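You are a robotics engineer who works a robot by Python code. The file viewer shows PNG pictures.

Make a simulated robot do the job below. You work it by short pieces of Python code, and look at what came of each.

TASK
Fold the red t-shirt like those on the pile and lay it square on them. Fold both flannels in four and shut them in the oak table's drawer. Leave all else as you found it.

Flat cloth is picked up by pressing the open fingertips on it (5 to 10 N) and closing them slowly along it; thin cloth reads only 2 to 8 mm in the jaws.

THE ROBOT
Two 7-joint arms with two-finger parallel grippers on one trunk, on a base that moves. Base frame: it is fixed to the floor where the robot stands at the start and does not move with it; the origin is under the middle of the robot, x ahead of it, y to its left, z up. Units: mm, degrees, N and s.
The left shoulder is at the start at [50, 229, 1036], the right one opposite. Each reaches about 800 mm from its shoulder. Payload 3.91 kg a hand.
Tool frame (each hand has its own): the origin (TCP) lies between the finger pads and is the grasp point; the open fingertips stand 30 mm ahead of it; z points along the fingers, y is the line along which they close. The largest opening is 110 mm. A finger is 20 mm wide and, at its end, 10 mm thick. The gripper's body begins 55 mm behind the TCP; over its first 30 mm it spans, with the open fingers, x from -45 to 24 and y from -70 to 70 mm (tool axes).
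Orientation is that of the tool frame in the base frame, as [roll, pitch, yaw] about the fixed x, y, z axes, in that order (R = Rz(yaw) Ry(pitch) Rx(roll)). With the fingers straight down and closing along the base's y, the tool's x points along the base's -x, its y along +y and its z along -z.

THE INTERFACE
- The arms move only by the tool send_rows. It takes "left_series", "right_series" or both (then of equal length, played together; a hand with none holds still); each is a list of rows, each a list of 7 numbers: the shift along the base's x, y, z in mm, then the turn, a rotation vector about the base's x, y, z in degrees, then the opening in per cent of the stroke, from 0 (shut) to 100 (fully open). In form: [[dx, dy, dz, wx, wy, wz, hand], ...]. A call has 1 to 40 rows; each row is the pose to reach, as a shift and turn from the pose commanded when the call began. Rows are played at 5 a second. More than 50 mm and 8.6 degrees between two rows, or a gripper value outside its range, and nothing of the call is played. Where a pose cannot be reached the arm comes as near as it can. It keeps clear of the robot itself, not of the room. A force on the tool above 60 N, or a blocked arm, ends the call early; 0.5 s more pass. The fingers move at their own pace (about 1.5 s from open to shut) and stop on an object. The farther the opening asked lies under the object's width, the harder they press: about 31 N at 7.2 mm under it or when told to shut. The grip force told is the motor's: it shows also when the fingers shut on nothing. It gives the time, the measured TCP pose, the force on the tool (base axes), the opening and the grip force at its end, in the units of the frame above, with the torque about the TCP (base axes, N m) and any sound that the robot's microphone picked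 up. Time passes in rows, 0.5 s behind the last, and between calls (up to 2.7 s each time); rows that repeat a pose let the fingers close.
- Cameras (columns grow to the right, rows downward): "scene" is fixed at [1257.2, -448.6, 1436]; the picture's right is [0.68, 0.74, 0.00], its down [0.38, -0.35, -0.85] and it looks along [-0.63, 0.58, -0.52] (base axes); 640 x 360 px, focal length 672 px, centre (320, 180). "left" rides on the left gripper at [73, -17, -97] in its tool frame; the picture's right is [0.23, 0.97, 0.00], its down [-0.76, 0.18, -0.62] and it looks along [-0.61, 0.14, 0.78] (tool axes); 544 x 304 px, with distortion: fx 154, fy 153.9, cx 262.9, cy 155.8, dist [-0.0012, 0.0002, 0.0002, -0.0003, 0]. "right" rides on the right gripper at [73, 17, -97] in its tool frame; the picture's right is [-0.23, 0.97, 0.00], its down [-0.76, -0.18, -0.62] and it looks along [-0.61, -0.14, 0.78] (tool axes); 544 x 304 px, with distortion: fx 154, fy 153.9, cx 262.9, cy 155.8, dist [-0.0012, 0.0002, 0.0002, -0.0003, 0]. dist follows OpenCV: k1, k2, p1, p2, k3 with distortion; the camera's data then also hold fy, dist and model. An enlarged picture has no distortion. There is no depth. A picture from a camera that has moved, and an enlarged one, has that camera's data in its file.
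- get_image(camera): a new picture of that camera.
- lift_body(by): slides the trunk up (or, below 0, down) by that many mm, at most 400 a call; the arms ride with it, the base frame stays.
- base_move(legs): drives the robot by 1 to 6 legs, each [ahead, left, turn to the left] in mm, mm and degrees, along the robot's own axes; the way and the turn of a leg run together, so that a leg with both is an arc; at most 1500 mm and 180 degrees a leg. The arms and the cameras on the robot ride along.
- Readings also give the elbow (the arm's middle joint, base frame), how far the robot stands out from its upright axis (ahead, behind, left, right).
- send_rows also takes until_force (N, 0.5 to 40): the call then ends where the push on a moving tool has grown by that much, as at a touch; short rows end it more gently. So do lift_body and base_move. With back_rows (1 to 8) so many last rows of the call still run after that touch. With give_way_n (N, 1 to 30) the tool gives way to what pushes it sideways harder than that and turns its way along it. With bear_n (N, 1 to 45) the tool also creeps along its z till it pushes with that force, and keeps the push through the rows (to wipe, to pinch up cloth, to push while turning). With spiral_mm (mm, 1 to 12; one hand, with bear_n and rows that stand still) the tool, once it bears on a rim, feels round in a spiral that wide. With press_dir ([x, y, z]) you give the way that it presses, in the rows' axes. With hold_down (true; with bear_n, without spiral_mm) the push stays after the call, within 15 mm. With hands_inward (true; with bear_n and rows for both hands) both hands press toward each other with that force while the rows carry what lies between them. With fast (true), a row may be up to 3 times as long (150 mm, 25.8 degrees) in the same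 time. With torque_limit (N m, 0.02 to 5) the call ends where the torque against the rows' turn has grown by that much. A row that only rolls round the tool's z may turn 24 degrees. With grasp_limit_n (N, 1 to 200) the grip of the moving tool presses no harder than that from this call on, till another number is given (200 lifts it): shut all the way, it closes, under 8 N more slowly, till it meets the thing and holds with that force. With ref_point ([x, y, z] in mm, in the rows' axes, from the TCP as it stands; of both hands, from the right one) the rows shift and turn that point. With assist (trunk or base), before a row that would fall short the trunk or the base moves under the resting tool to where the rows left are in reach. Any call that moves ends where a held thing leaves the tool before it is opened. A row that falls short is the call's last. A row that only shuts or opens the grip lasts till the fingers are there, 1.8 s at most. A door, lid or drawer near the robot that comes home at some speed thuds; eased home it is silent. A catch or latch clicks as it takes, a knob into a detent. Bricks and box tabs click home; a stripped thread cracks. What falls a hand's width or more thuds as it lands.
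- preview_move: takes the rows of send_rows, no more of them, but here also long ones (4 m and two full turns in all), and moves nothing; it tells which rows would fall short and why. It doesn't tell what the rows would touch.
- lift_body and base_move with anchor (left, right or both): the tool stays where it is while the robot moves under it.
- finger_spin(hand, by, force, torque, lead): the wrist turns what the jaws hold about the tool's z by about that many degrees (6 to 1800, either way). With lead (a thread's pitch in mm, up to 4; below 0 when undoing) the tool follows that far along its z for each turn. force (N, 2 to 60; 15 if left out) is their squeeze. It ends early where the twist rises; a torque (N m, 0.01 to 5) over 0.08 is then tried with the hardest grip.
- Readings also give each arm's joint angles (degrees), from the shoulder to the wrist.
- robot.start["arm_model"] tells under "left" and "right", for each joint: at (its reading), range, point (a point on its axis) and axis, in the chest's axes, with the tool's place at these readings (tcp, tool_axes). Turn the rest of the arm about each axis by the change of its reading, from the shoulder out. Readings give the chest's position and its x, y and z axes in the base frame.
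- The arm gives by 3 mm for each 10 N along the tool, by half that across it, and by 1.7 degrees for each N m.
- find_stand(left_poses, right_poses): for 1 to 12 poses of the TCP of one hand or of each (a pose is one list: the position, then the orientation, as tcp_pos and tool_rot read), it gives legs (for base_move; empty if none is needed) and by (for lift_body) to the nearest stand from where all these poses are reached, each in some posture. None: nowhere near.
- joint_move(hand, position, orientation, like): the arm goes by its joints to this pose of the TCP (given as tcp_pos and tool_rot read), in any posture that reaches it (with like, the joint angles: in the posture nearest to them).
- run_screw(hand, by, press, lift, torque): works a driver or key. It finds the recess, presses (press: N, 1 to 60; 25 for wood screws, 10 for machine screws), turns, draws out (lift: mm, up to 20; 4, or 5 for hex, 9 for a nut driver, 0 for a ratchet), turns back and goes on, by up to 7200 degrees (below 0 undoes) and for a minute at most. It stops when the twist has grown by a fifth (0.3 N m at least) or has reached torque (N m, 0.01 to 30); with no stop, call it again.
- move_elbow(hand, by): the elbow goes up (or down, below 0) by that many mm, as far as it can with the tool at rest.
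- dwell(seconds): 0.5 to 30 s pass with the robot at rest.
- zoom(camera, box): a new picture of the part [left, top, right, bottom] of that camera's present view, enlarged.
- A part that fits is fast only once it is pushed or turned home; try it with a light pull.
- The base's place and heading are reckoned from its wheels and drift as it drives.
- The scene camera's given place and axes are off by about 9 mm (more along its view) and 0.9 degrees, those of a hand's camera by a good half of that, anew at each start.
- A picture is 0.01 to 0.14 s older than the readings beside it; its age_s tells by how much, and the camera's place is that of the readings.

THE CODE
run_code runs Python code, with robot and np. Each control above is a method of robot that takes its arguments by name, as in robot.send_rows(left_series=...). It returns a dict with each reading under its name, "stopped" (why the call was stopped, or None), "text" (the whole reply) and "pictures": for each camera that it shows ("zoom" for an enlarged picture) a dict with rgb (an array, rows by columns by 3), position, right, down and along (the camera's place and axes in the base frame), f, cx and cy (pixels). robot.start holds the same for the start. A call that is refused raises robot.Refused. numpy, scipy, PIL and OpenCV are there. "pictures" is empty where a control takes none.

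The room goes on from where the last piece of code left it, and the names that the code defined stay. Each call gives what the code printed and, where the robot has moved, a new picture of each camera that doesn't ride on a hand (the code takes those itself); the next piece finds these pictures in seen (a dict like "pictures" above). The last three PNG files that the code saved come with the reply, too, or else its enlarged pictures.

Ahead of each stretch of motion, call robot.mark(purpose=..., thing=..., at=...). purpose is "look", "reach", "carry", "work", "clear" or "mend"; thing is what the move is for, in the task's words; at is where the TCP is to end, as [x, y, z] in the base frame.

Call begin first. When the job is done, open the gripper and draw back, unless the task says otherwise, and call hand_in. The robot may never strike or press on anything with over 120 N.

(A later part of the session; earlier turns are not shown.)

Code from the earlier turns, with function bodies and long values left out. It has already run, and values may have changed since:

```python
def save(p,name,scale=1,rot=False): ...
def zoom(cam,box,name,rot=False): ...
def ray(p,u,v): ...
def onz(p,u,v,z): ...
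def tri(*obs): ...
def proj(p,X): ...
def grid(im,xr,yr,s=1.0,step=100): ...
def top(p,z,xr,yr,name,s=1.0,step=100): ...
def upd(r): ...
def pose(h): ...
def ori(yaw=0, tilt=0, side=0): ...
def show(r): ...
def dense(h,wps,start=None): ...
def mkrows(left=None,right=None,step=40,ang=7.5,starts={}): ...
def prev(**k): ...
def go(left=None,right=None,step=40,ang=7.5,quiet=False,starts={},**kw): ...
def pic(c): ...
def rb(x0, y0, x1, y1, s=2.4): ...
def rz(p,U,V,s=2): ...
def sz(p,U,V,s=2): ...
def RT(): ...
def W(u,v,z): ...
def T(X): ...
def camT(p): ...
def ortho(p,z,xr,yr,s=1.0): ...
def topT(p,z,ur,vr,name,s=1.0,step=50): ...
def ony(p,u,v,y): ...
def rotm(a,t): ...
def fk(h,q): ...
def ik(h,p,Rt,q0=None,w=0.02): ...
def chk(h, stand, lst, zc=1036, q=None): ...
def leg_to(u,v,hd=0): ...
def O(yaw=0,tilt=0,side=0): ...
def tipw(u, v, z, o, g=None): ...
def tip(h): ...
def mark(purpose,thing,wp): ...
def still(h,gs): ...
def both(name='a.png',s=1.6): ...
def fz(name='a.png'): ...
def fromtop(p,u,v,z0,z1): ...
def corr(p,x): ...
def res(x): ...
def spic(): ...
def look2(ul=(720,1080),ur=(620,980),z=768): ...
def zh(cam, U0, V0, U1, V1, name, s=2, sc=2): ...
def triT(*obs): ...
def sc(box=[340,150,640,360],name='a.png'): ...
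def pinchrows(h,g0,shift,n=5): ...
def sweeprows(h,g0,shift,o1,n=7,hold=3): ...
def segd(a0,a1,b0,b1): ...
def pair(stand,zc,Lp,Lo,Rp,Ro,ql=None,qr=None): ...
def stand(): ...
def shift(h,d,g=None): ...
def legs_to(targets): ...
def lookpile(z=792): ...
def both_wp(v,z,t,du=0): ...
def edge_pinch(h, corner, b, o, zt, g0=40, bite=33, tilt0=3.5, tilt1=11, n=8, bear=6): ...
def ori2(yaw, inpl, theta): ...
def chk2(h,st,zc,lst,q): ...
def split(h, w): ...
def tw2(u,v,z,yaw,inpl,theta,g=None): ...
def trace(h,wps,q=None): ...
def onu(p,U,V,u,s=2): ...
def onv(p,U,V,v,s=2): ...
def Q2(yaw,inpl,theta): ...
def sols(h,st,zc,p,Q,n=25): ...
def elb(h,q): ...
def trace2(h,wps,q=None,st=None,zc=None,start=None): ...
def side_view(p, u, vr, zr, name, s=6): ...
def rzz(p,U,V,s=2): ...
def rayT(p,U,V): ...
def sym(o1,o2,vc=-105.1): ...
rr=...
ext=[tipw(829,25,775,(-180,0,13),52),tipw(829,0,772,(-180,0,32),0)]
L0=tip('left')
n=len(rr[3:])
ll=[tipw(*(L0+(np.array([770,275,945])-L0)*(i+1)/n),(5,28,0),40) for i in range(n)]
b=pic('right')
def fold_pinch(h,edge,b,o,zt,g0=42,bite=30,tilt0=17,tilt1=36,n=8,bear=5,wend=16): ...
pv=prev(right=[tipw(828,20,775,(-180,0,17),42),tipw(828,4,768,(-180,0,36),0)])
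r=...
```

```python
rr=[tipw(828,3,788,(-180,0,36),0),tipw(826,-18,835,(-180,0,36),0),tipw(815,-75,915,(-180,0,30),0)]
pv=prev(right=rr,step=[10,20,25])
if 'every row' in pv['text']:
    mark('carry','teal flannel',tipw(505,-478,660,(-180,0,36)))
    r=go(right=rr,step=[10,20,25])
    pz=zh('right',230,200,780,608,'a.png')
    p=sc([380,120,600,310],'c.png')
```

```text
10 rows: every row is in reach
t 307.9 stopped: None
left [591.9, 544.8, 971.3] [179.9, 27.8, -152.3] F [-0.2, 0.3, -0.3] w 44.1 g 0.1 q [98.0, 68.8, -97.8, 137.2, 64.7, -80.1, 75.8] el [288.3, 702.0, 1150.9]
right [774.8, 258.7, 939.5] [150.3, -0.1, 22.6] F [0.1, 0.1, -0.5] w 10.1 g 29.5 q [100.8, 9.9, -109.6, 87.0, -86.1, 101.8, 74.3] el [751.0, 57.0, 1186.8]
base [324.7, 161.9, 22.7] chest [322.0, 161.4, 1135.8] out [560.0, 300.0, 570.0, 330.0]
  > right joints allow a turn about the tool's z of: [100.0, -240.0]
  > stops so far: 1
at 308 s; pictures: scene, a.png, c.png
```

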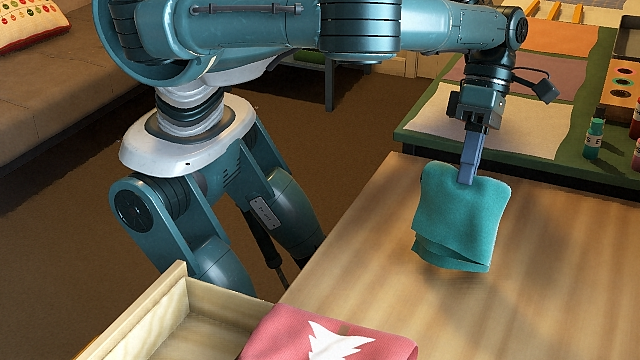

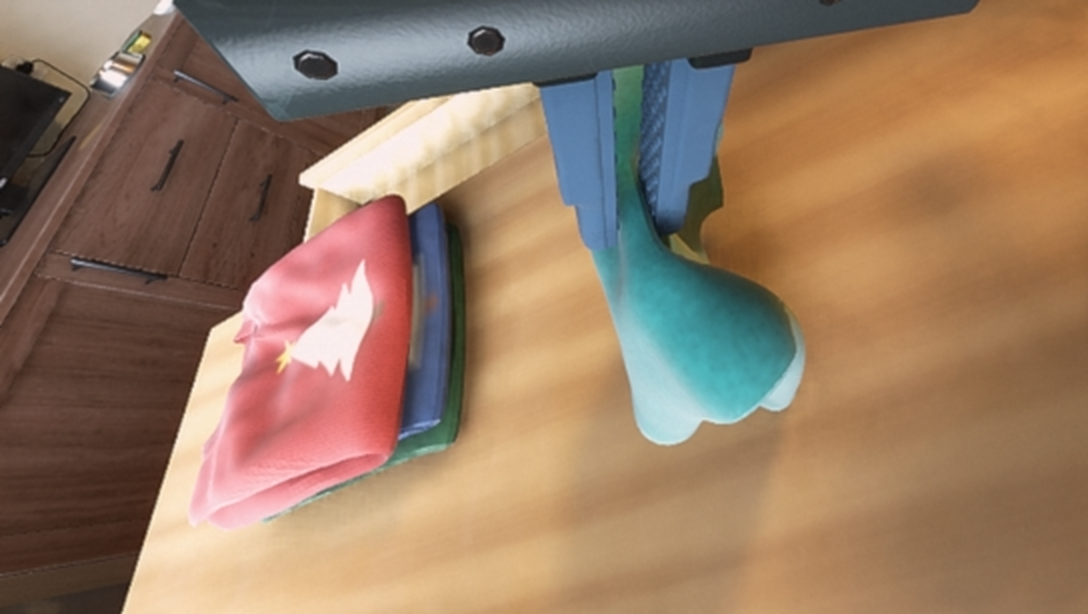

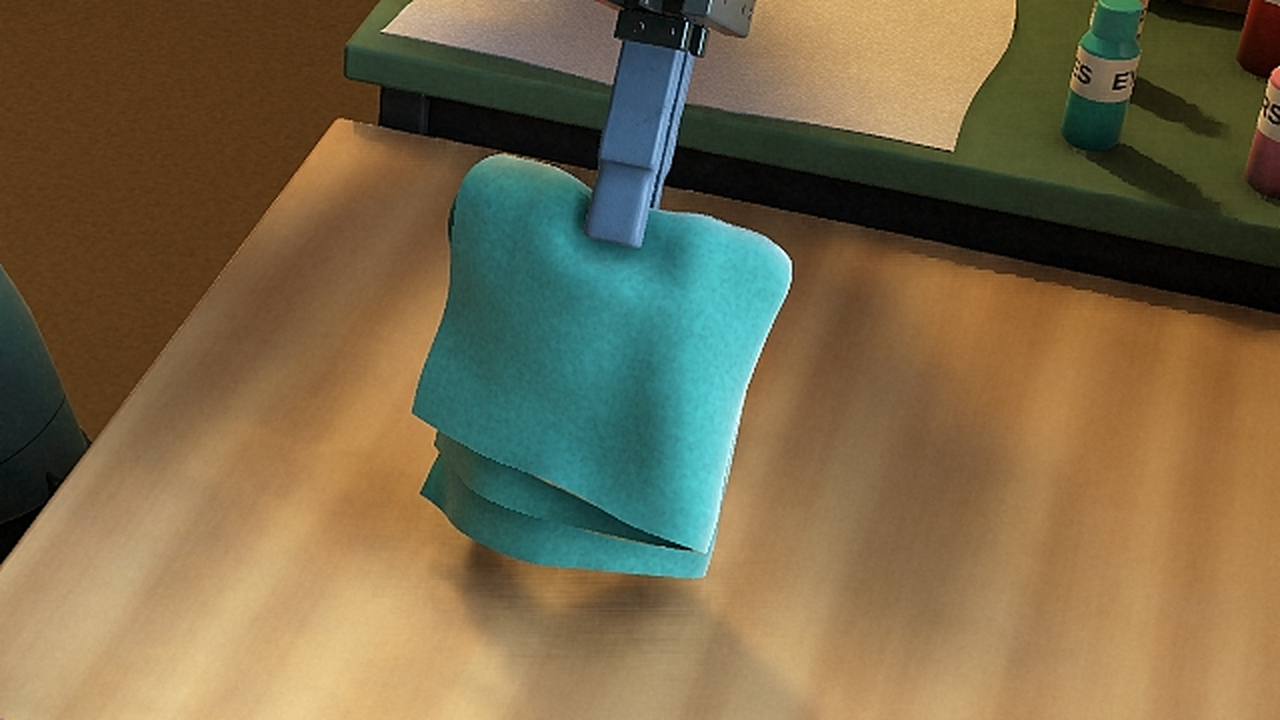

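```python
a=pic('left');save(a,'b.png',2,True)
p=sc([400,150,540,285],'c.png')
pl=zh('left',800,150,1088,450,'a.png')
```

```text
at 310 s; pictures: b.png, c.png, a.png
```

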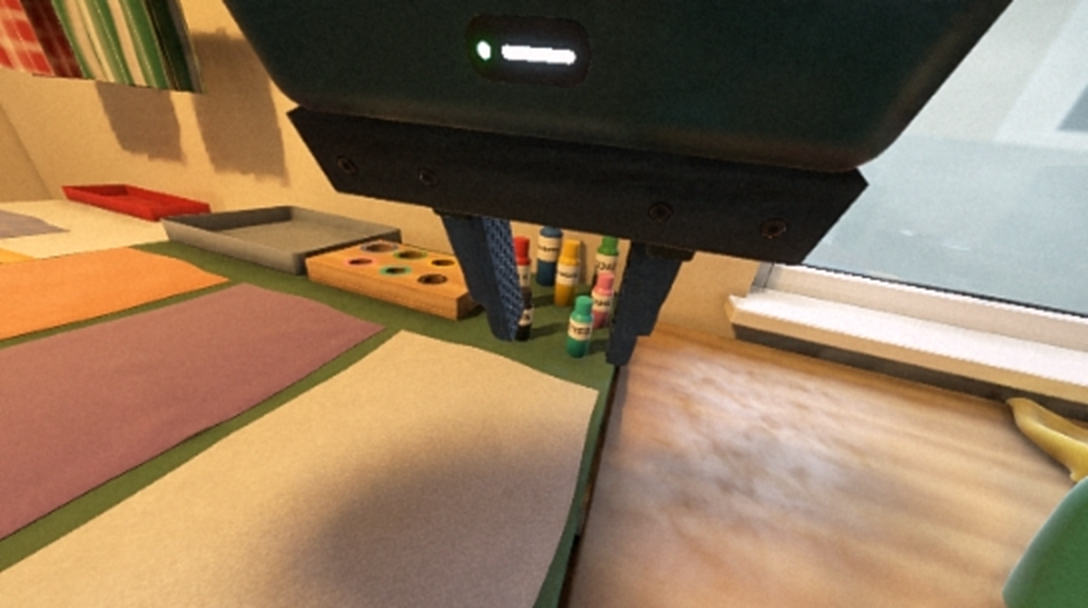

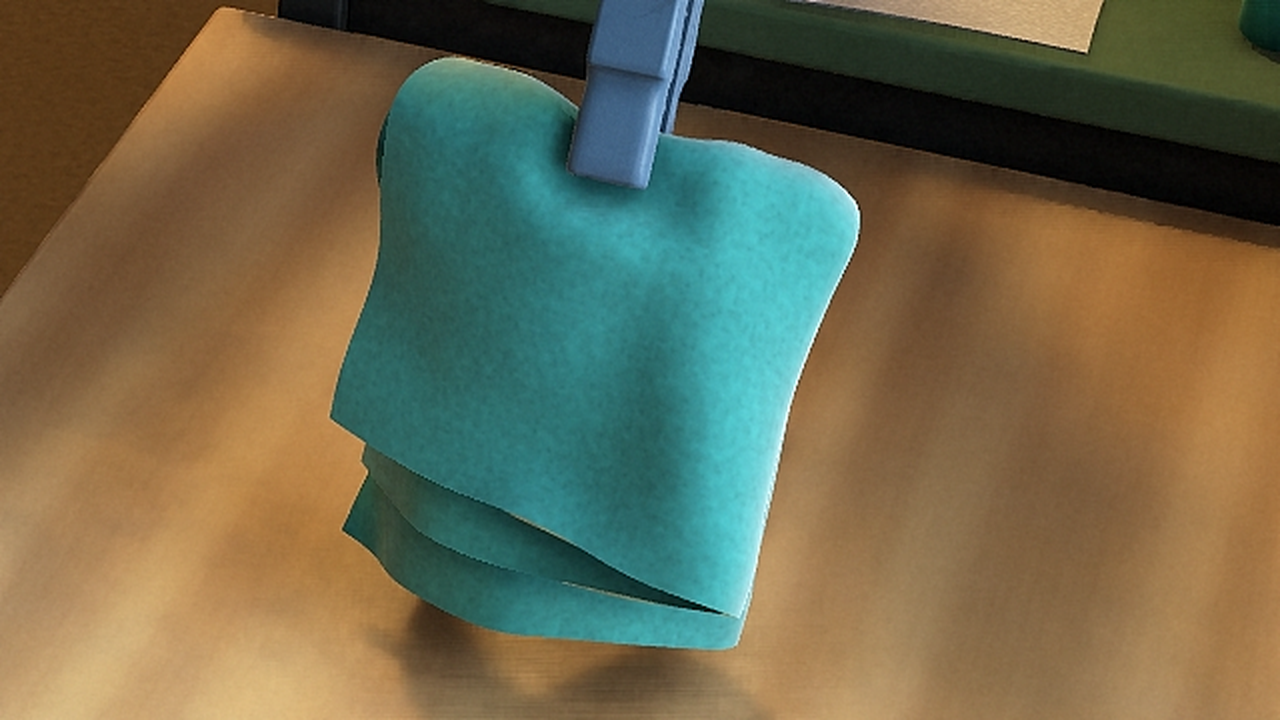

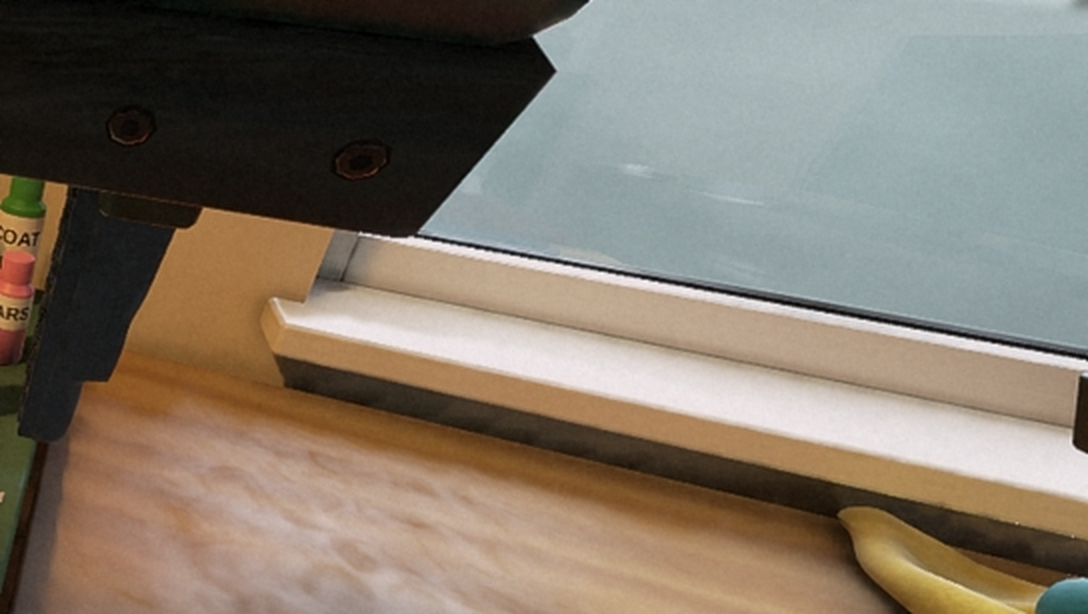

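```python
rc=[tipw(785,-200,985,(-180,0,27),0),tipw(710,-390,1000,(-180,-2,25),0),tipw(615,-520,990,(-180,-4,25),0),tipw(512,-560,935,(-180,-6,25),0),tipw(498,-552,840,(-180,-6,27),0)]
rd=[tipw(497,-550,790,(-180,-6,28),0),tipw(497,-520,735,(-180,-6,32),0),tipw(497,-490,690,(-180,-6,35),0),tipw(497,-475,660,(-180,-6,36),0)]
trace2('right',rc+rd)
pv=prev(right=rc+rd,step=40)
```

```text
right 1 [ 112.   35. -108.  108.  -84.  105.   68.] err 0 elbow [ 659. -369. 1228.] wrist [ 785. -100. 1181.]
right 2 [ 122.   78. -111.  126.  -98.  111.   44.] err 0 elbow [ 487. -504. 1174.] wrist [ 703. -297. 1199.]
right 3 [ 46. 123. -50. 130. -98.  80.  19.] err 1 elbow [ 311. -474. 1253.] wrist [ 601. -427. 1189.]
right 4 [  54.  141.  -80.  134. -108.   56.   10.] err 0 elbow [ 230. -416. 1273.] wrist [ 491. -467. 1133.]
right 5 [  59.  131. -102.  134. -137.   52.   29.] err 0 elbow [ 249. -452. 1230.] wrist [ 478. -452. 1035.]
right 6 [  63.  123. -114.  130. -149.   52.   39.] err 0 elbow [ 270. -474. 1200.] wrist [ 477. -447.  983.]
right 7 [  91.  122. -142.  128. -161.   65.   40.] err 6 elbow [ 261. -476. 1117.] wrist [ 485. -411.  928.]
right 8 [ -63.  101.  -13.  125. -161.   66.   86.] err 16 elbow [ 468. -510. 1142.] wrist [ 508. -369.  880.]
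right 9 [  67.   76. -144.  119. -161.   73.   89.] err 27 elbow [ 485. -503. 1087.] wrist [ 512. -340.  836.]
29 rows: right hand would fall short: row 26, 27, 28, 29 (row 26: joint 5 at its end (1 is at the shoulder); short by 7.0 mm and 1.0 degrees; another posture of the arm reaches the last pose; with assist the robot looks for a place from which the rows are in reach)
at 310 s; pictures: scene
```

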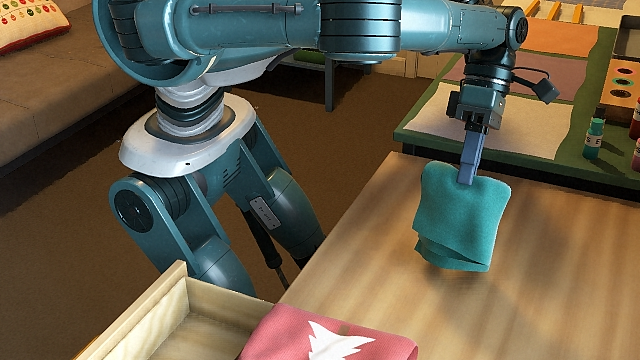

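```python
rd=[tipw(497,-550,790,(-180,-5,18),0),tipw(497,-520,735,(-180,-5,18),0),tipw(497,-490,690,(-180,-5,18),0),tipw(497,-475,660,(-180,-5,18),0),tipw(497,-320,660,(-180,-5,15),0)]
rc2=rc[:3]+[tipw(512,-560,935,(-180,-5,20),0),tipw(498,-552,840,(-180,-5,18),0)]
trace2('right',rc2+rd);pv=prev(right=rc2+rd,step=40)
print('turned')
rc3=[tipw(785,-190,985,(-155,0,22),0),tipw(710,-330,1000,(-110,0,15),0),tipw(610,-390,990,(-60,0,15),0),tipw(520,-370,935,(-15,0,22),0),tipw(505,-300,850,(0,0,27),0),tipw(505,-275,790,(0,0,28),0),tipw(505,-300,735,(0,0,32),0),tipw(505,-345,660,(0,0,36),0),tipw(505,-497,660,(0,0,36),0)]
trace2('right',rc3);pv=prev(right=rc3,step=50,ang=8.5)
```

```text
right 1 [ 112.   35. -108.  108.  -84.  105.   68.] err 0 elbow [ 659. -369. 1228.] wrist [ 785. -100. 1181.]
right 2 [ 122.   78. -111.  126.  -98.  111.   44.] err 0 elbow [ 487. -504. 1174.] wrist [ 703. -297. 1199.]
right 3 [ 46. 123. -50. 130. -98.  80.  19.] err 1 elbow [ 311. -474. 1253.] wrist [ 601. -427. 1189.]
right 4 [ 55. 140. -79. 131. -99.  58.   2.] err 0 elbow [ 230. -419. 1269.] wrist [ 494. -485. 1141.]
right 5 [  57.  132.  -98.  129. -117.   47.   13.] err 0 elbow [ 249. -449. 1238.] wrist [ 480. -484. 1048.]
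right 6 [  60.  125. -108.  125. -128.   44.   22.] err 0 elbow [ 268. -469. 1212.] wrist [ 479. -482.  998.]
right 7 [  66.  117. -122.  124. -144.   45.   37.] err 0 elbow [ 293. -489. 1177.] wrist [ 479. -452.  943.]
right 8 [  72.  108. -136.  123. -157.   46.   54.] err 0 elbow [ 331. -505. 1147.] wrist [ 479. -422.  898.]
right 9 [  74.   99. -144.  119. -161.   46.   64.] err 4 elbow [ 371. -513. 1131.] wrist [ 484. -410.  872.]
right 10 [  67.   67. -144.  133. -161.   69.   99.] err 12 elbow [ 527. -486. 1069.] wrist [ 502. -259.  874.]
33 rows: right hand would fall short: row 30, 31, 32, 33 (row 30: joint 3, 5 at its end (1 is at the shoulder); short by 20.0 mm and 1.0 degrees; another posture of the arm reaches the last pose; with assist the robot looks for a place from which the rows are in reach)
turned
right 1 [ 113.   41. -106.  117.  -90.   98.   47.] err 0 elbow [ 642. -393. 1226.] wrist [ 750. -115. 1189.]
right 2 [ 120.   87. -103.  134.  -91.   95.  -25.] err 0 elbow [ 444. -514. 1149.] wrist [ 656. -311. 1212.]
right 3 [ 124.  119.  -97.  135.  -81.  103. -100.] err 0 elbow [ 305. -486. 1060.] wrist [ 561. -419. 1202.]
right 4 [ 125.  140. -101.  137.  -77.  110. -158.] err 0 elbow [ 231. -421. 1005.] wrist [ 499. -450. 1139.]
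right 5 [ 125.  143. -127.  141.  -90.  101. -169.] err 11 elbow [ 225. -404.  988.] wrist [ 520. -402. 1047.]
right 6 [  68.  115. -117.  140.  -90.   43. -169.] err 11 elbow [ 302. -493. 1171.] wrist [ 506. -375.  985.]
right 7 [  46.  102. -109.  131.  -90.   26. -169.] err 19 elbow [ 373. -512. 1165.] wrist [ 507. -385.  927.]
right 8 [ -55.   94.  -21.  117.  -90.    9. -169.] err 40 elbow [ 436. -515. 1130.] wrist [ 496. -402.  858.]
right 9 [ -63.  106.  -31.   82. -161.  -49.  -94.] err 68 elbow [ 486. -506. 1154.] wrist [ 487. -608.  871.]
35 rows: right hand would fall short: row 25, 26, 28, 29, 30, 31, 32, 33, 34, 35 (row 25: joint 4 at its end (1 is at the shoulder); short by 36.0 mm and 339.0 degrees; another posture of the arm reaches the last pose; with assist the robot looks for a place from which the rows are in reach)
at 310 s; pictures: scene
```

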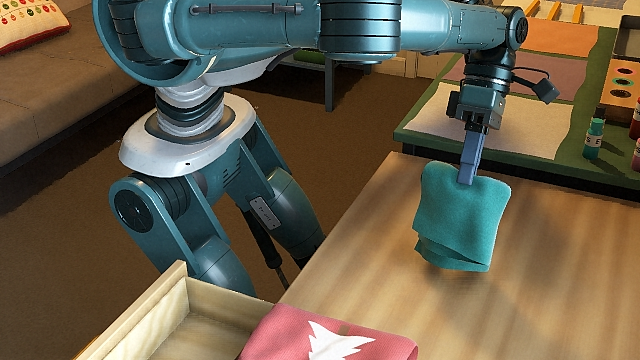

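```python
rc2=[tipw(785,-200,985,(-180,0,25),0),tipw(710,-390,1000,(-180,-2,21),0),tipw(615,-510,990,(-180,-4,19),0),tipw(520,-545,945,(-180,-5,18),0),tipw(500,-545,900,(-180,-5,18),0)]
pv=prev(right=rc2,step=[35,40,40,35,25])
if 'every row' in pv['text']:
    r=go(right=rc2,step=[35,40,40,35,25])
    b=pic('right');save(b,'b.png',2,True)
    topT(b,644,(380,650),(-680,-180),'c.png',2)
```

```text
21 rows: every row is in reach
t 314.3 stopped: None
left [592.0, 544.7, 971.1] [179.9, 27.8, -152.3] F [-0.3, 0.3, -0.1] w 44.1 g 0.1 q [97.9, 68.8, -97.9, 137.2, 64.6, -80.0, 75.9] el [287.9, 702.1, 1152.0]
right [666.2, -301.9, 928.3] [162.1, -4.9, 22.9] F [-0.2, 0.5, -0.1] w 10.1 g 29.6 q [100.8, 140.8, -99.2, 132.3, -114.8, 86.6, -7.4] el [334.1, -312.1, 1091.1]
base [324.7, 161.9, 22.7] chest [322.1, 161.3, 1136.4] out [420.0, 300.0, 570.0, 600.0]
  > right joints allow a turn about the tool's z of: [190.0, -170.0]
  > stops so far: 1
at 314 s; pictures: scene, b.png, c.png
```

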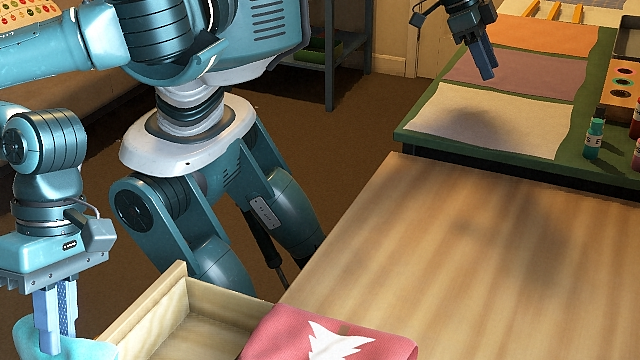

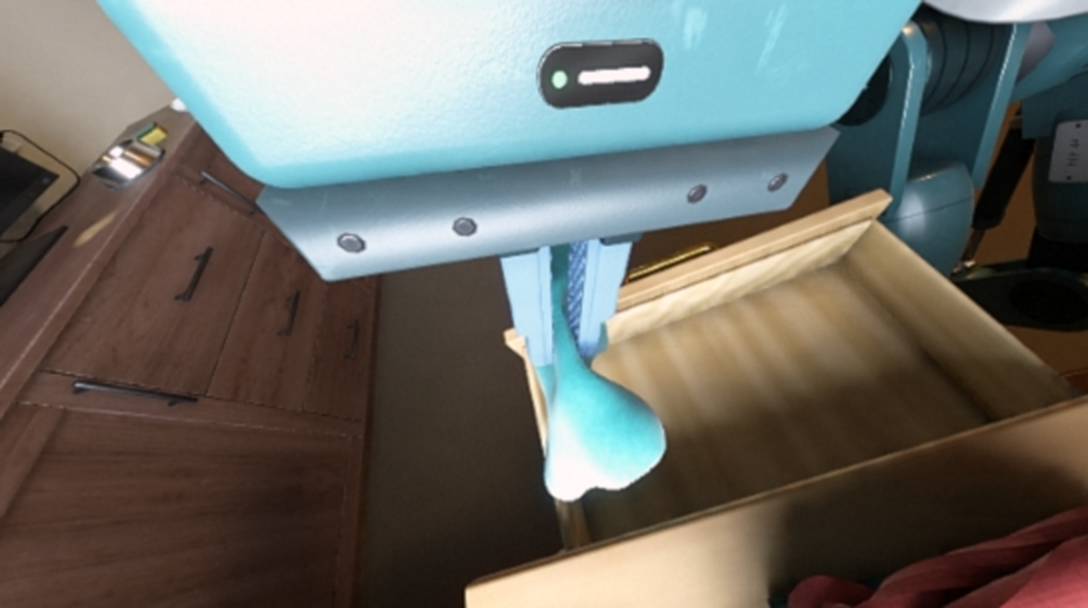

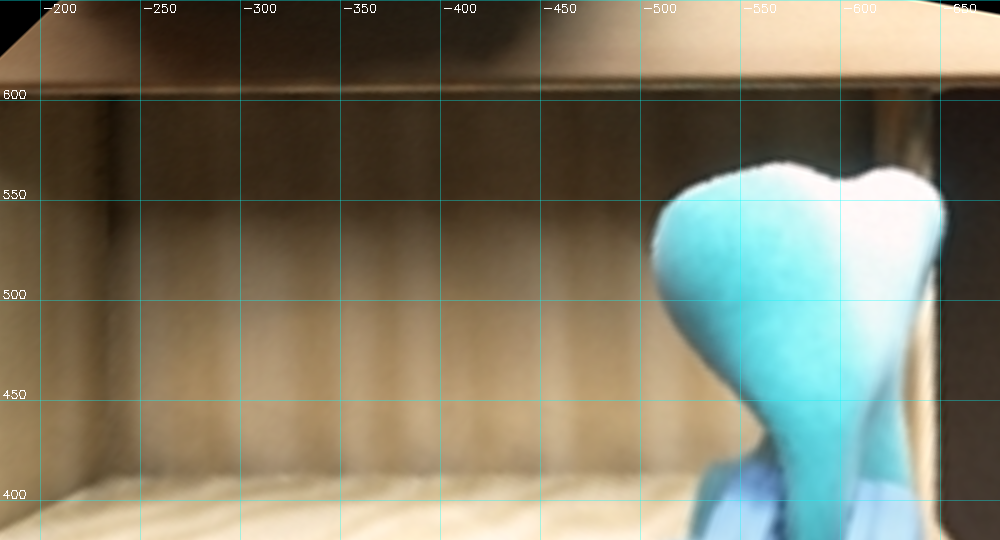

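```python
p=sc([0,200,290,360],'a.png')
pz=zh('right',480,170,1088,560,'b.png')
```

```text
at 315 s; pictures: a.png, b.png
```

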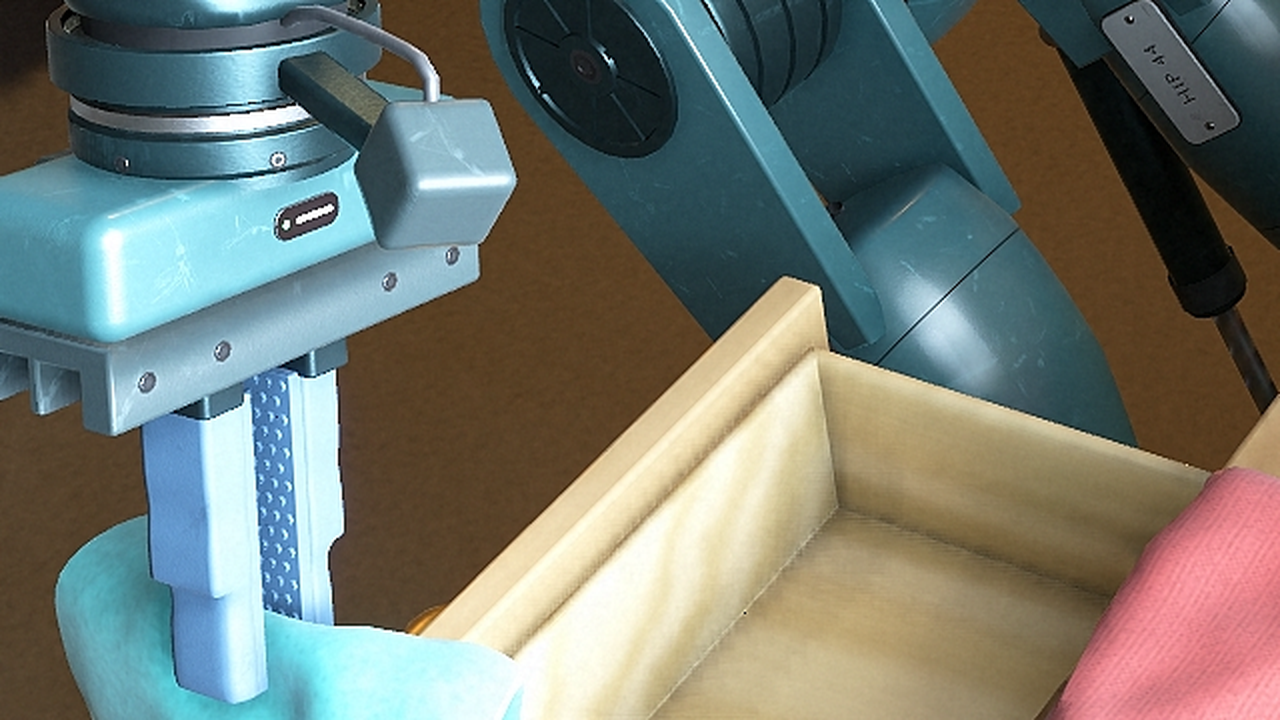

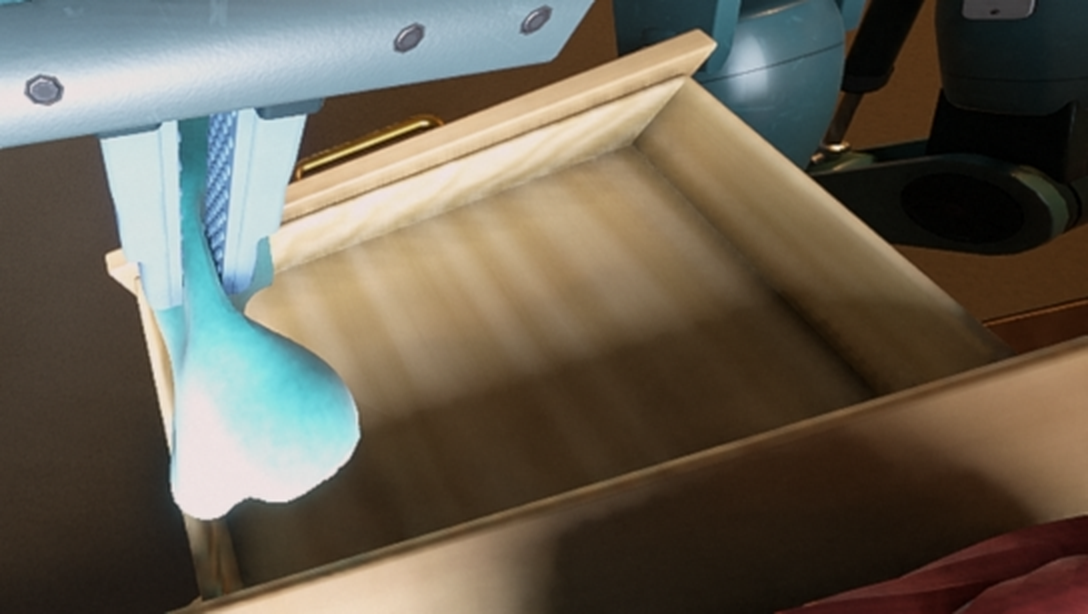

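```python
print('floor corner',triT(sz(p,838,507),rzz(pz,634,144)))
print('wall top',triT(sz(p,818,353),rzz(pz,684,80)))
print('front top',triT(sz(p,821,287),rzz(pz,717,43)))
for nm,(U,V),z in [('right front top',(107,268),730),('right wall top',(138,290),719),('right wall top near',(205,597),719),('right floor',(243,585),640),('left floor',(872,398),640),('table edge',(600,487),757)]:
    print(nm,T(onz(*rzz(pz,U,V),z)).round())
print(T(np.array(pz['position'])).round())
```

```text
floor corner (array([ 415., -226.,  646.]), [7.4, 7.4])
wall top (array([ 402., -208.,  700.]), [8.7, 8.7])
front top (array([ 385., -178.,  705.]), [7.6, 7.6])
right front top [ 398. -638.  730.]
right wall top [ 418. -622.  719.]
right wall top near [ 596. -619.  719.]
right floor [ 604. -617.  640.]
left floor [ 603. -235.  640.]
table edge [ 594. -430.  757.]
[ 563. -521. 1031.]
at 315 s; pictures: none, as the robot has not moved
```

```python
o=(-180,-6,18)
rd=[tipw(494,-566,855,o,0),tipw(493,-574,803,o,0),tipw(493,-542,780,o,0),tipw(493,-497,735,o,0),tipw(493,-468,695,o,0),tipw(493,-457,672,o,0)]
pv=prev(right=rd+[tipw(493,-452,652,o,0),tipw(493,-440,700,(-180,-6,10),25)],step=20)
print(pv['text'][:500])
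```

```text
22 rows: right hand would fall short: row 17, 18, 19 (row 17: joint 3, 5 at its end (1 is at the shoulder); short by 8.0 mm and 0.0 degrees; another posture of the arm reaches the last pose; with assist the robot looks for a place from which the rows are in reach)
right hand would fall short: row 17, 18, 19 (row 17: joint 3, 5 at its end (1 is at the shoulder); short by 8.0 mm and 0.0 degrees; another posture of the arm reaches the last pose; with assist the robot looks for a place from which the rows are in reach)
at 315 s; pictures: scene
```

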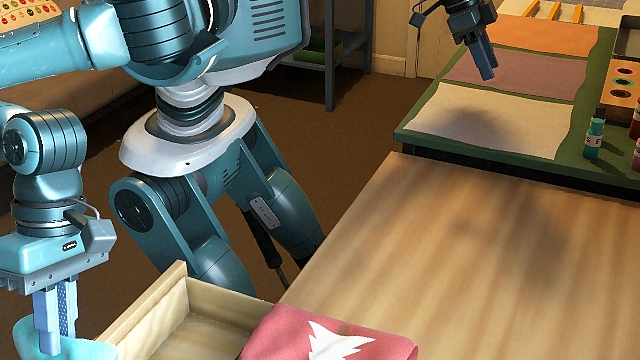

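```python
def lay(t1,p1):
    os_=[(-180,-5,18),(-180,-5,18),(-180,-5,18),(-180,(p1-5)/2,(18+t1)/2),(-180,p1,t1),(-180,p1,t1)]
    P=[(494,-566,855),(493,-574,803),(493,-542,780),(493,-497,735),(493,-468,695),(493,-457,672)]
    return [tipw(*a,b,0) for a,b in zip(P,os_)]
for t1,p1 in[(14,-6),(12,-6),(10,-6),(14,-12),(14,0)]:
    print(t1,p1);pv=prev(right=lay(t1,p1)+[tipw(493,-452,650,(-180,p1,t1),0),tipw(493,-440,660,(-180,p1,t1-3),25)],step=20)
```

```text
14 -6
20 rows: right hand would fall short: row 19 (row 19: joint 3, 5 at its end (1 is at the shoulder); short by 11.0 mm and 0.0 degrees; another posture of the arm reaches the last pose; with assist the robot looks for a place from which the rows are in reach)
12 -6
20 rows: every row is in reach
10 -6
20 rows: every row is in reach
14 -12
20 rows: right hand would fall short: row 16, 17, 18, 19, 20 (row 16: joint 3, 5 at its end (1 is at the shoulder); short by 6.0 mm and 0.0 degrees; another posture of the arm reaches the last pose; with assist the robot looks for a place from which the rows are in reach)
14 0
20 rows: every row is in reach
at 315 s; pictures: scene
```

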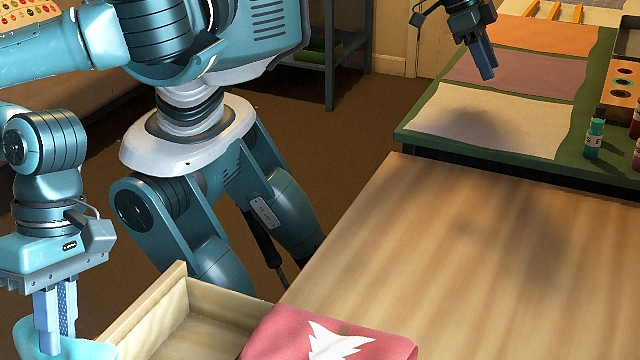

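```python
rd=lay(13,-3)
r=go(right=rd,step=[22,20,16,18,16,12])
pz=zh('right',200,170,800,600,'b.png')
```

```text
t 319.6 stopped: None
left [591.8, 544.6, 971.3] [179.9, 27.8, -152.3] F [0.0, 0.1, -0.2] w 44.1 g 0.0 q [97.8, 68.8, -97.9, 137.2, 64.5, -80.0, 75.9] el [287.9, 702.1, 1152.0]
right [627.1, -225.7, 701.3] [166.8, -3.2, 22.5] F [0.1, 0.0, 1.0] w 9.6 g 27.5 q [81.3, 105.4, -146.5, 122.2, -153.7, 45.5, 52.9] el [507.9, -336.9, 1131.1]
base [324.7, 161.9, 22.7] chest [322.0, 161.0, 1136.7] out [420.0, 300.0, 570.0, 600.0]
  > right joints allow a turn about the tool's z of: [120.0, -240.0]
  > stops so far: 1
at 320 s; pictures: scene, b.png
```

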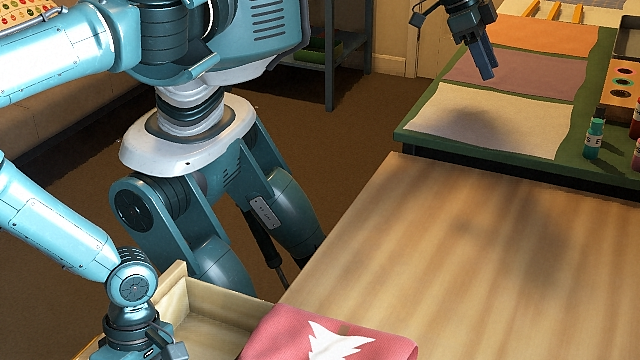

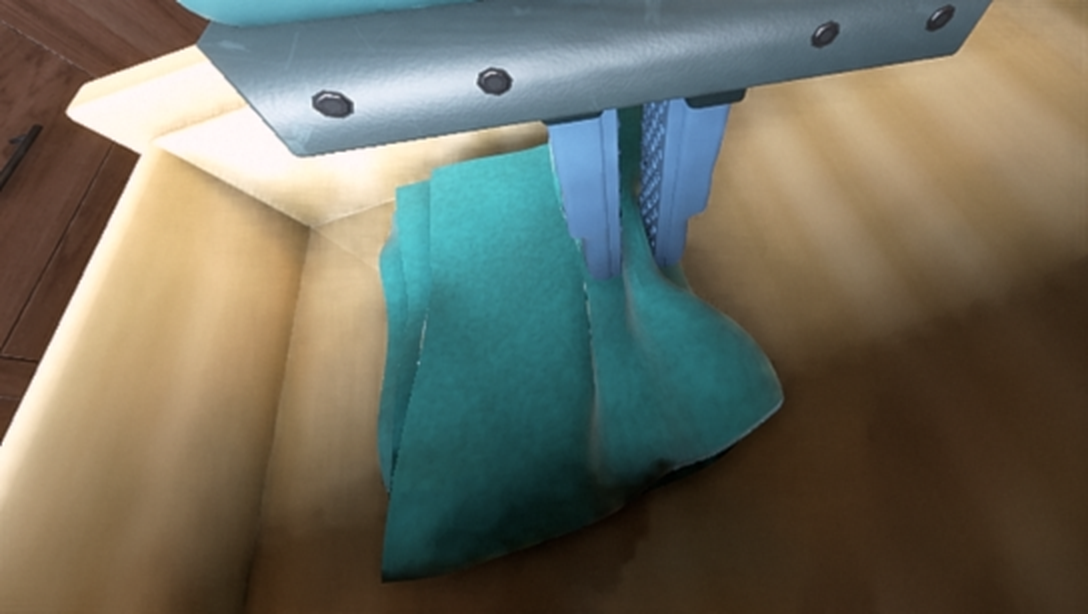

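```python
rd=[tipw(494,-428,670,(-180,-1,11),0)]
pv=prev(right=rd+[tipw(494,-422,658,(-180,0,10),0),tipw(494,-420,660,(-180,0,9),30)],step=10)
if 'every row' in pv['text']:
    r=go(right=rd,step=10)
    pz=zh('right',200,170,800,600,'b.png')
```

```text
6 rows: every row is in reach
t 320.7 stopped: None
left [592.0, 544.6, 971.4] [179.9, 27.8, -152.3] F [0.1, 0.2, -0.2] w 44.1 g 0.0 q [97.8, 68.8, -97.9, 137.2, 64.5, -80.0, 75.9] el [287.9, 702.1, 1152.0]
right [618.3, -198.9, 699.3] [169.1, -0.9, 22.6] F [0.5, -0.2, 0.6] w 9.3 g 26.2 q [75.9, 99.4, -143.4, 124.4, -152.2, 46.8, 58.3] el [540.0, -330.1, 1131.0]
base [324.7, 161.9, 22.7] chest [322.1, 161.0, 1137.0] out [420.0, 300.0, 570.0, 600.0]
  > right joints allow a turn about the tool's z of: [110.0, -240.0]
  > stops so far: 1
at 321 s; pictures: scene, b.png
```

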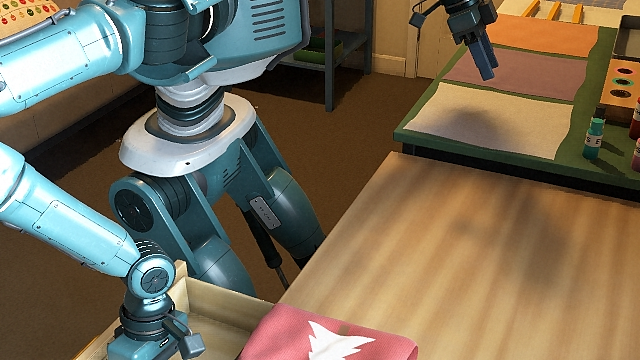

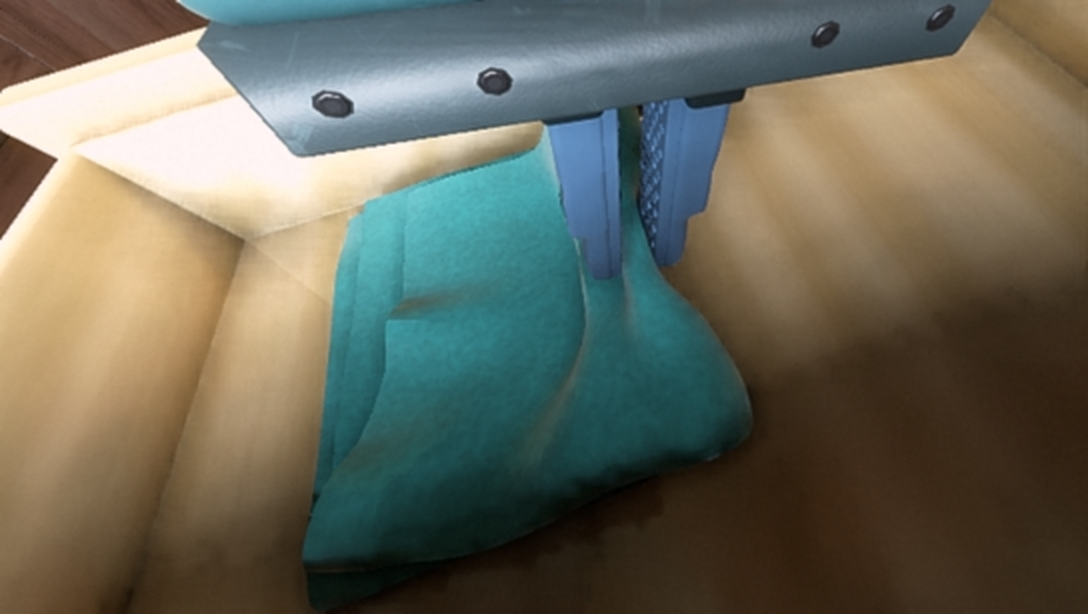

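```python
r=go(right=[tipw(494,-420,656,(-180,0,10),0)],step=6,until_force=3,quiet=True);print(tip('right'),r['stopped'],r['right_ft_force'])
t=tip('right')
rd=[tipw(t[0],t[1]+8,t[2]+3,(-180,0,10),22),tipw(t[0],t[1]+14,t[2]+12,(-180,0,9),30),tipw(t[0],t[1]+8,700,(-180,0,6),32),tipw(t[0],-440,745,(-180,0,3),32)]
mark('clear','teal flannel',rd[-1])
r=go(right=rd,step=[3,6,20,30])
pz=zh('right',200,170,900,608,'b.png')
topT(pz,660,(390,620),(-640,-340),'c.png',3.5)
```

```text
[ 493.6 -422.4  660.4] stopped in row 3 (right hand): the force on the tool changed by as much as was asked; the commanded pose now lies on the row's line, as far along as the tool got [-0.1, 0.2, 1.2]
t 324.3 stopped: None
left [592.0, 544.6, 971.3] [179.9, 27.8, -152.3] F [-0.1, 0.2, -0.2] w 44.1 g 0.1 q [98.2, 68.8, -98.4, 137.2, 64.5, -79.8, 76.0] el [287.9, 702.0, 1153.0]
right [625.5, -214.2, 774.4] [177.1, -0.1, 22.8] F [0.5, 0.0, 0.5] w 36.0 g 0.1 q [56.3, 115.3, -111.8, 129.7, -122.1, 42.8, 27.4] el [478.0, -335.1, 1194.9]
base [324.7, 162.0, 22.7] chest [322.1, 161.1, 1137.0] out [420.0, 300.0, 570.0, 580.0]
  > right joints allow a turn about the tool's z of: [170.0, -260.0]
  > stops so far: 1
at 324 s; pictures: scene, b.png, c.png
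```

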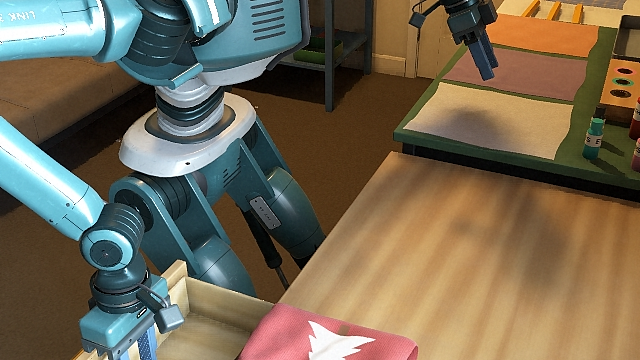

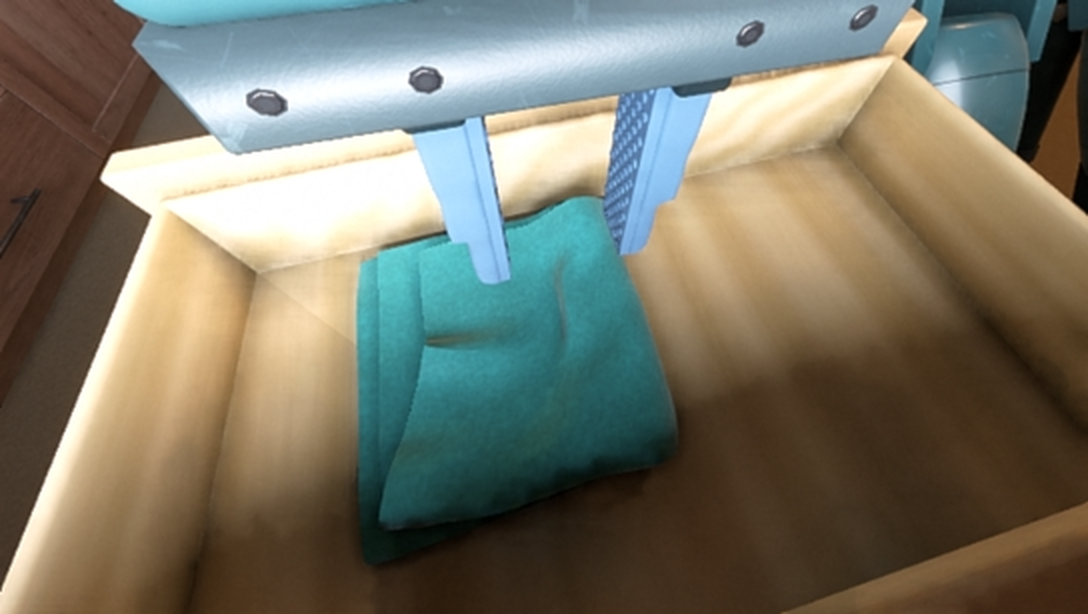

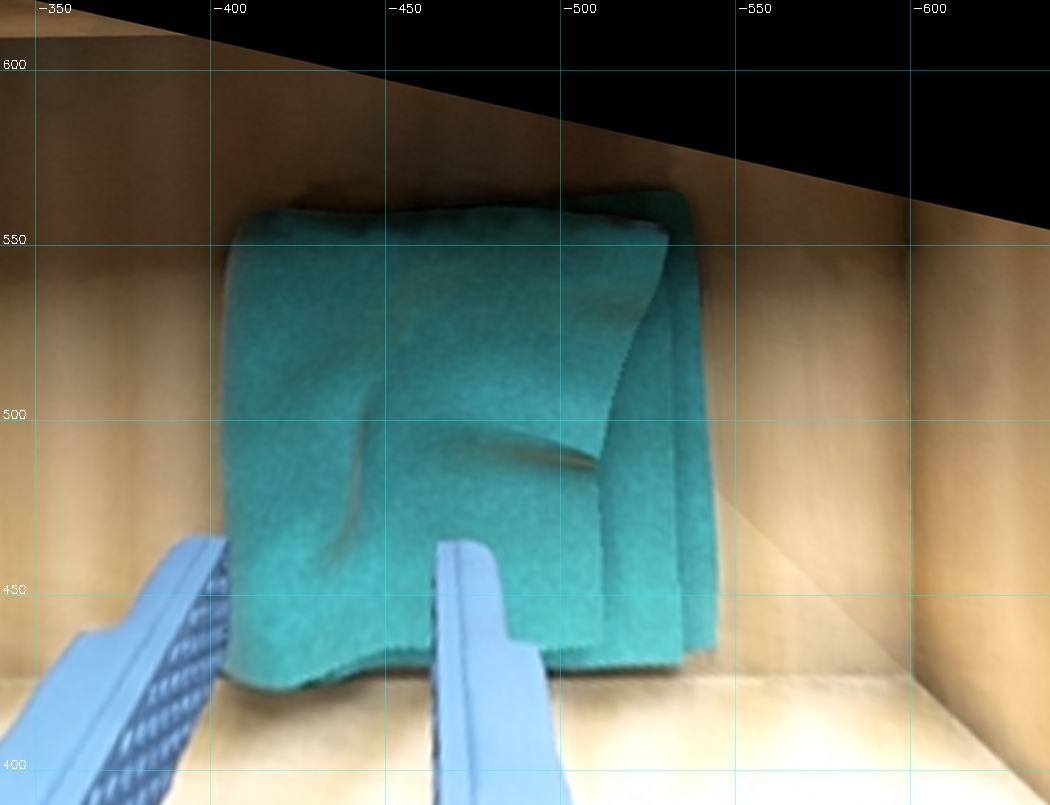

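```python
rd=[tipw(475,-456,700,(-180,-3,3),12),tipw(470,-462,672,(-180,-3,3),8)]
mark('work','teal flannel',tipw(466,-490,658,(-180,-3,3)))
r=go(right=rd,step=[25,14],quiet=True)
r=upd(robot.send_rows(right_series=still('right',[8]*6),bear_n=2.5,press_dir=[0,0,-1]));print(tip('right'),r['right_ft_force'])
```

```text
[ 469.1 -462.1  668.2] [0.1, 0.3, 0.1]
at 328 s; pictures: scene
```

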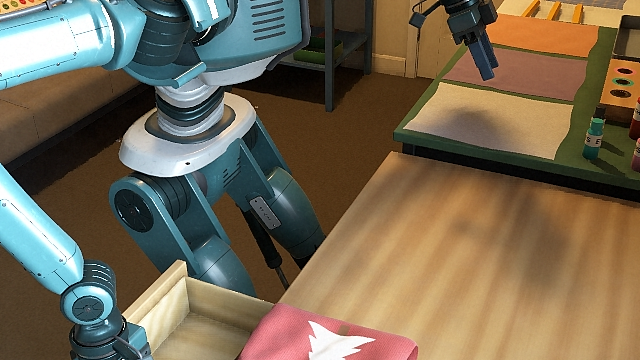

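```python
r=go(right=[tipw(469,-462,648,(-180,-3,3),8)],step=3,until_force=2,quiet=True);t=tip('right');print(t,r['right_ft_force'],r['stopped'])
r=go(right=[tipw(t[0]-3,t[1]-26,t[2],(-180,-3,3),8)],step=6,quiet=True);print(tip('right'),r['right_ft_force'])
rd=[tipw(470,-490,690,(-180,-3,3),12),tipw(490,-470,750,(-180,-2,0),25)]
mark('clear','teal flannel',rd[-1])
r=go(right=rd,step=[20,35],quiet=True)
pz=zh('right',200,170,900,608,'b.png')
topT(pz,660,(390,620),(-640,-340),'c.png',3.5)
```

```text
[ 469.3 -462.   658.8] [0.2, 0.3, 2.1] stopped in row 5 (right hand): the force on the tool changed by as much as was asked; the commanded pose now lies on the row's line, as far along as the tool got
[ 466.  -487.8  659.2] [-0.5, 1.0, 2.0]
at 332 s; pictures: scene, b.png, c.png
```

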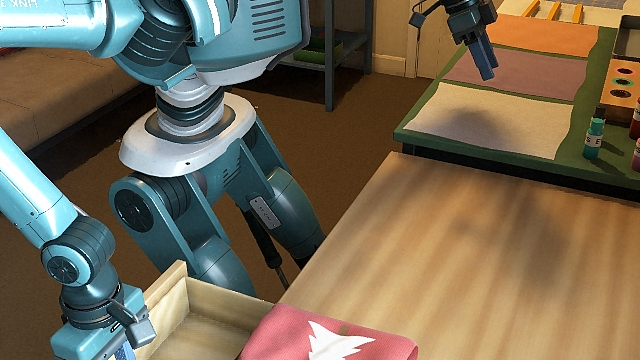

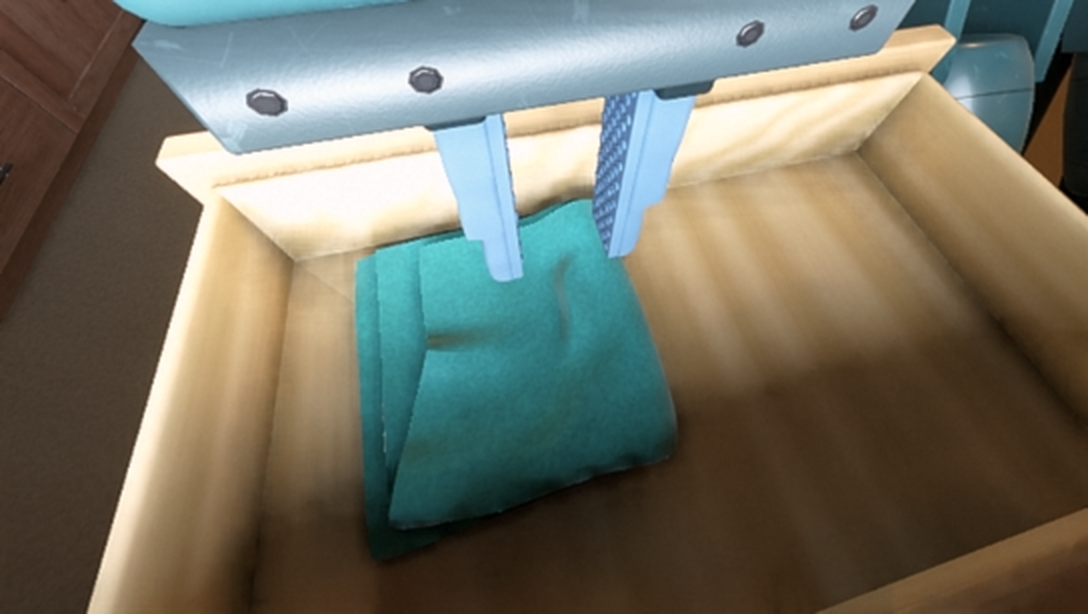

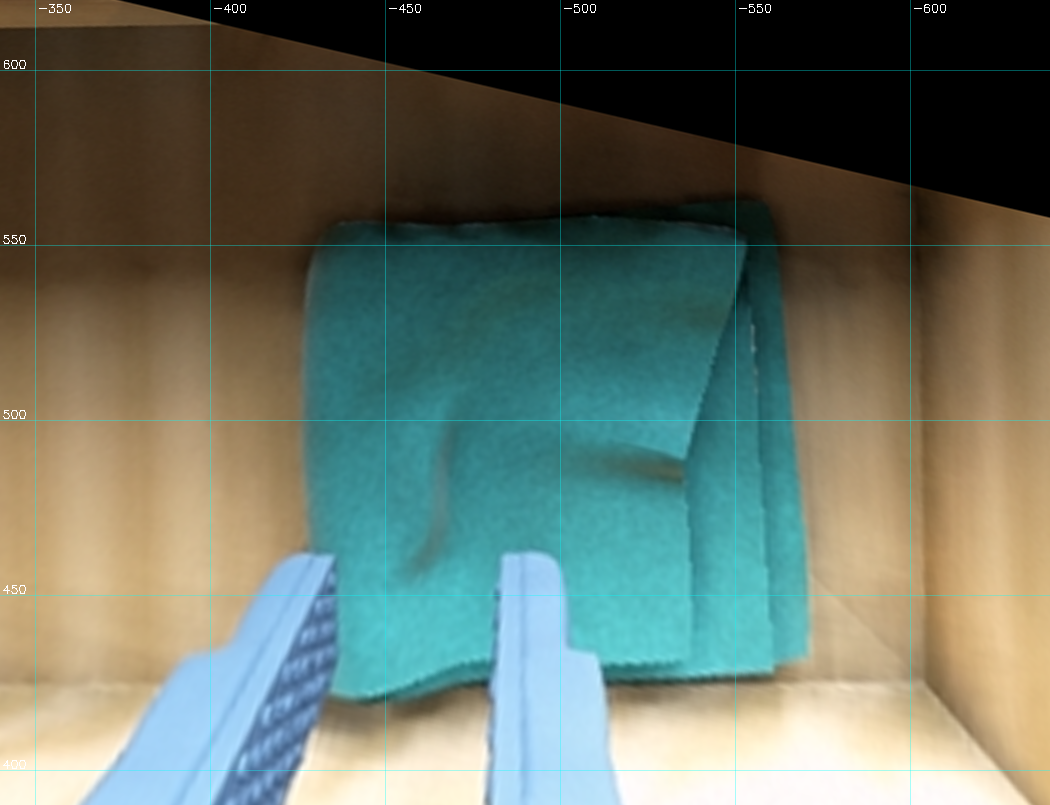

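```python
o=(-180,-2,0)
mark('work','teal flannel',tipw(462,-472,657,o))
r=go(right=[tipw(470,-460,700,o,28),tipw(462,-459,676,o,28)],step=[25,14],quiet=True)
r=go(right=[tipw(462,-459,648,o,28)],step=4,until_force=4.5,quiet=True);t=tip('right');print(t,r['right_ft_force'],r['right_wrist_torque'],r['stopped'])
pz=zh('right',300,200,800,520,'a.png')
```

```text
[ 461.5 -458.8  659. ] [0.2, -0.7, 3.1] [-0.06, 0.03, 0.0] stopped in row 7 (right hand): the force on the tool changed by as much as was asked; the commanded pose now lies on the row's line, as far along as the tool got
at 335 s; pictures: scene, a.png
```

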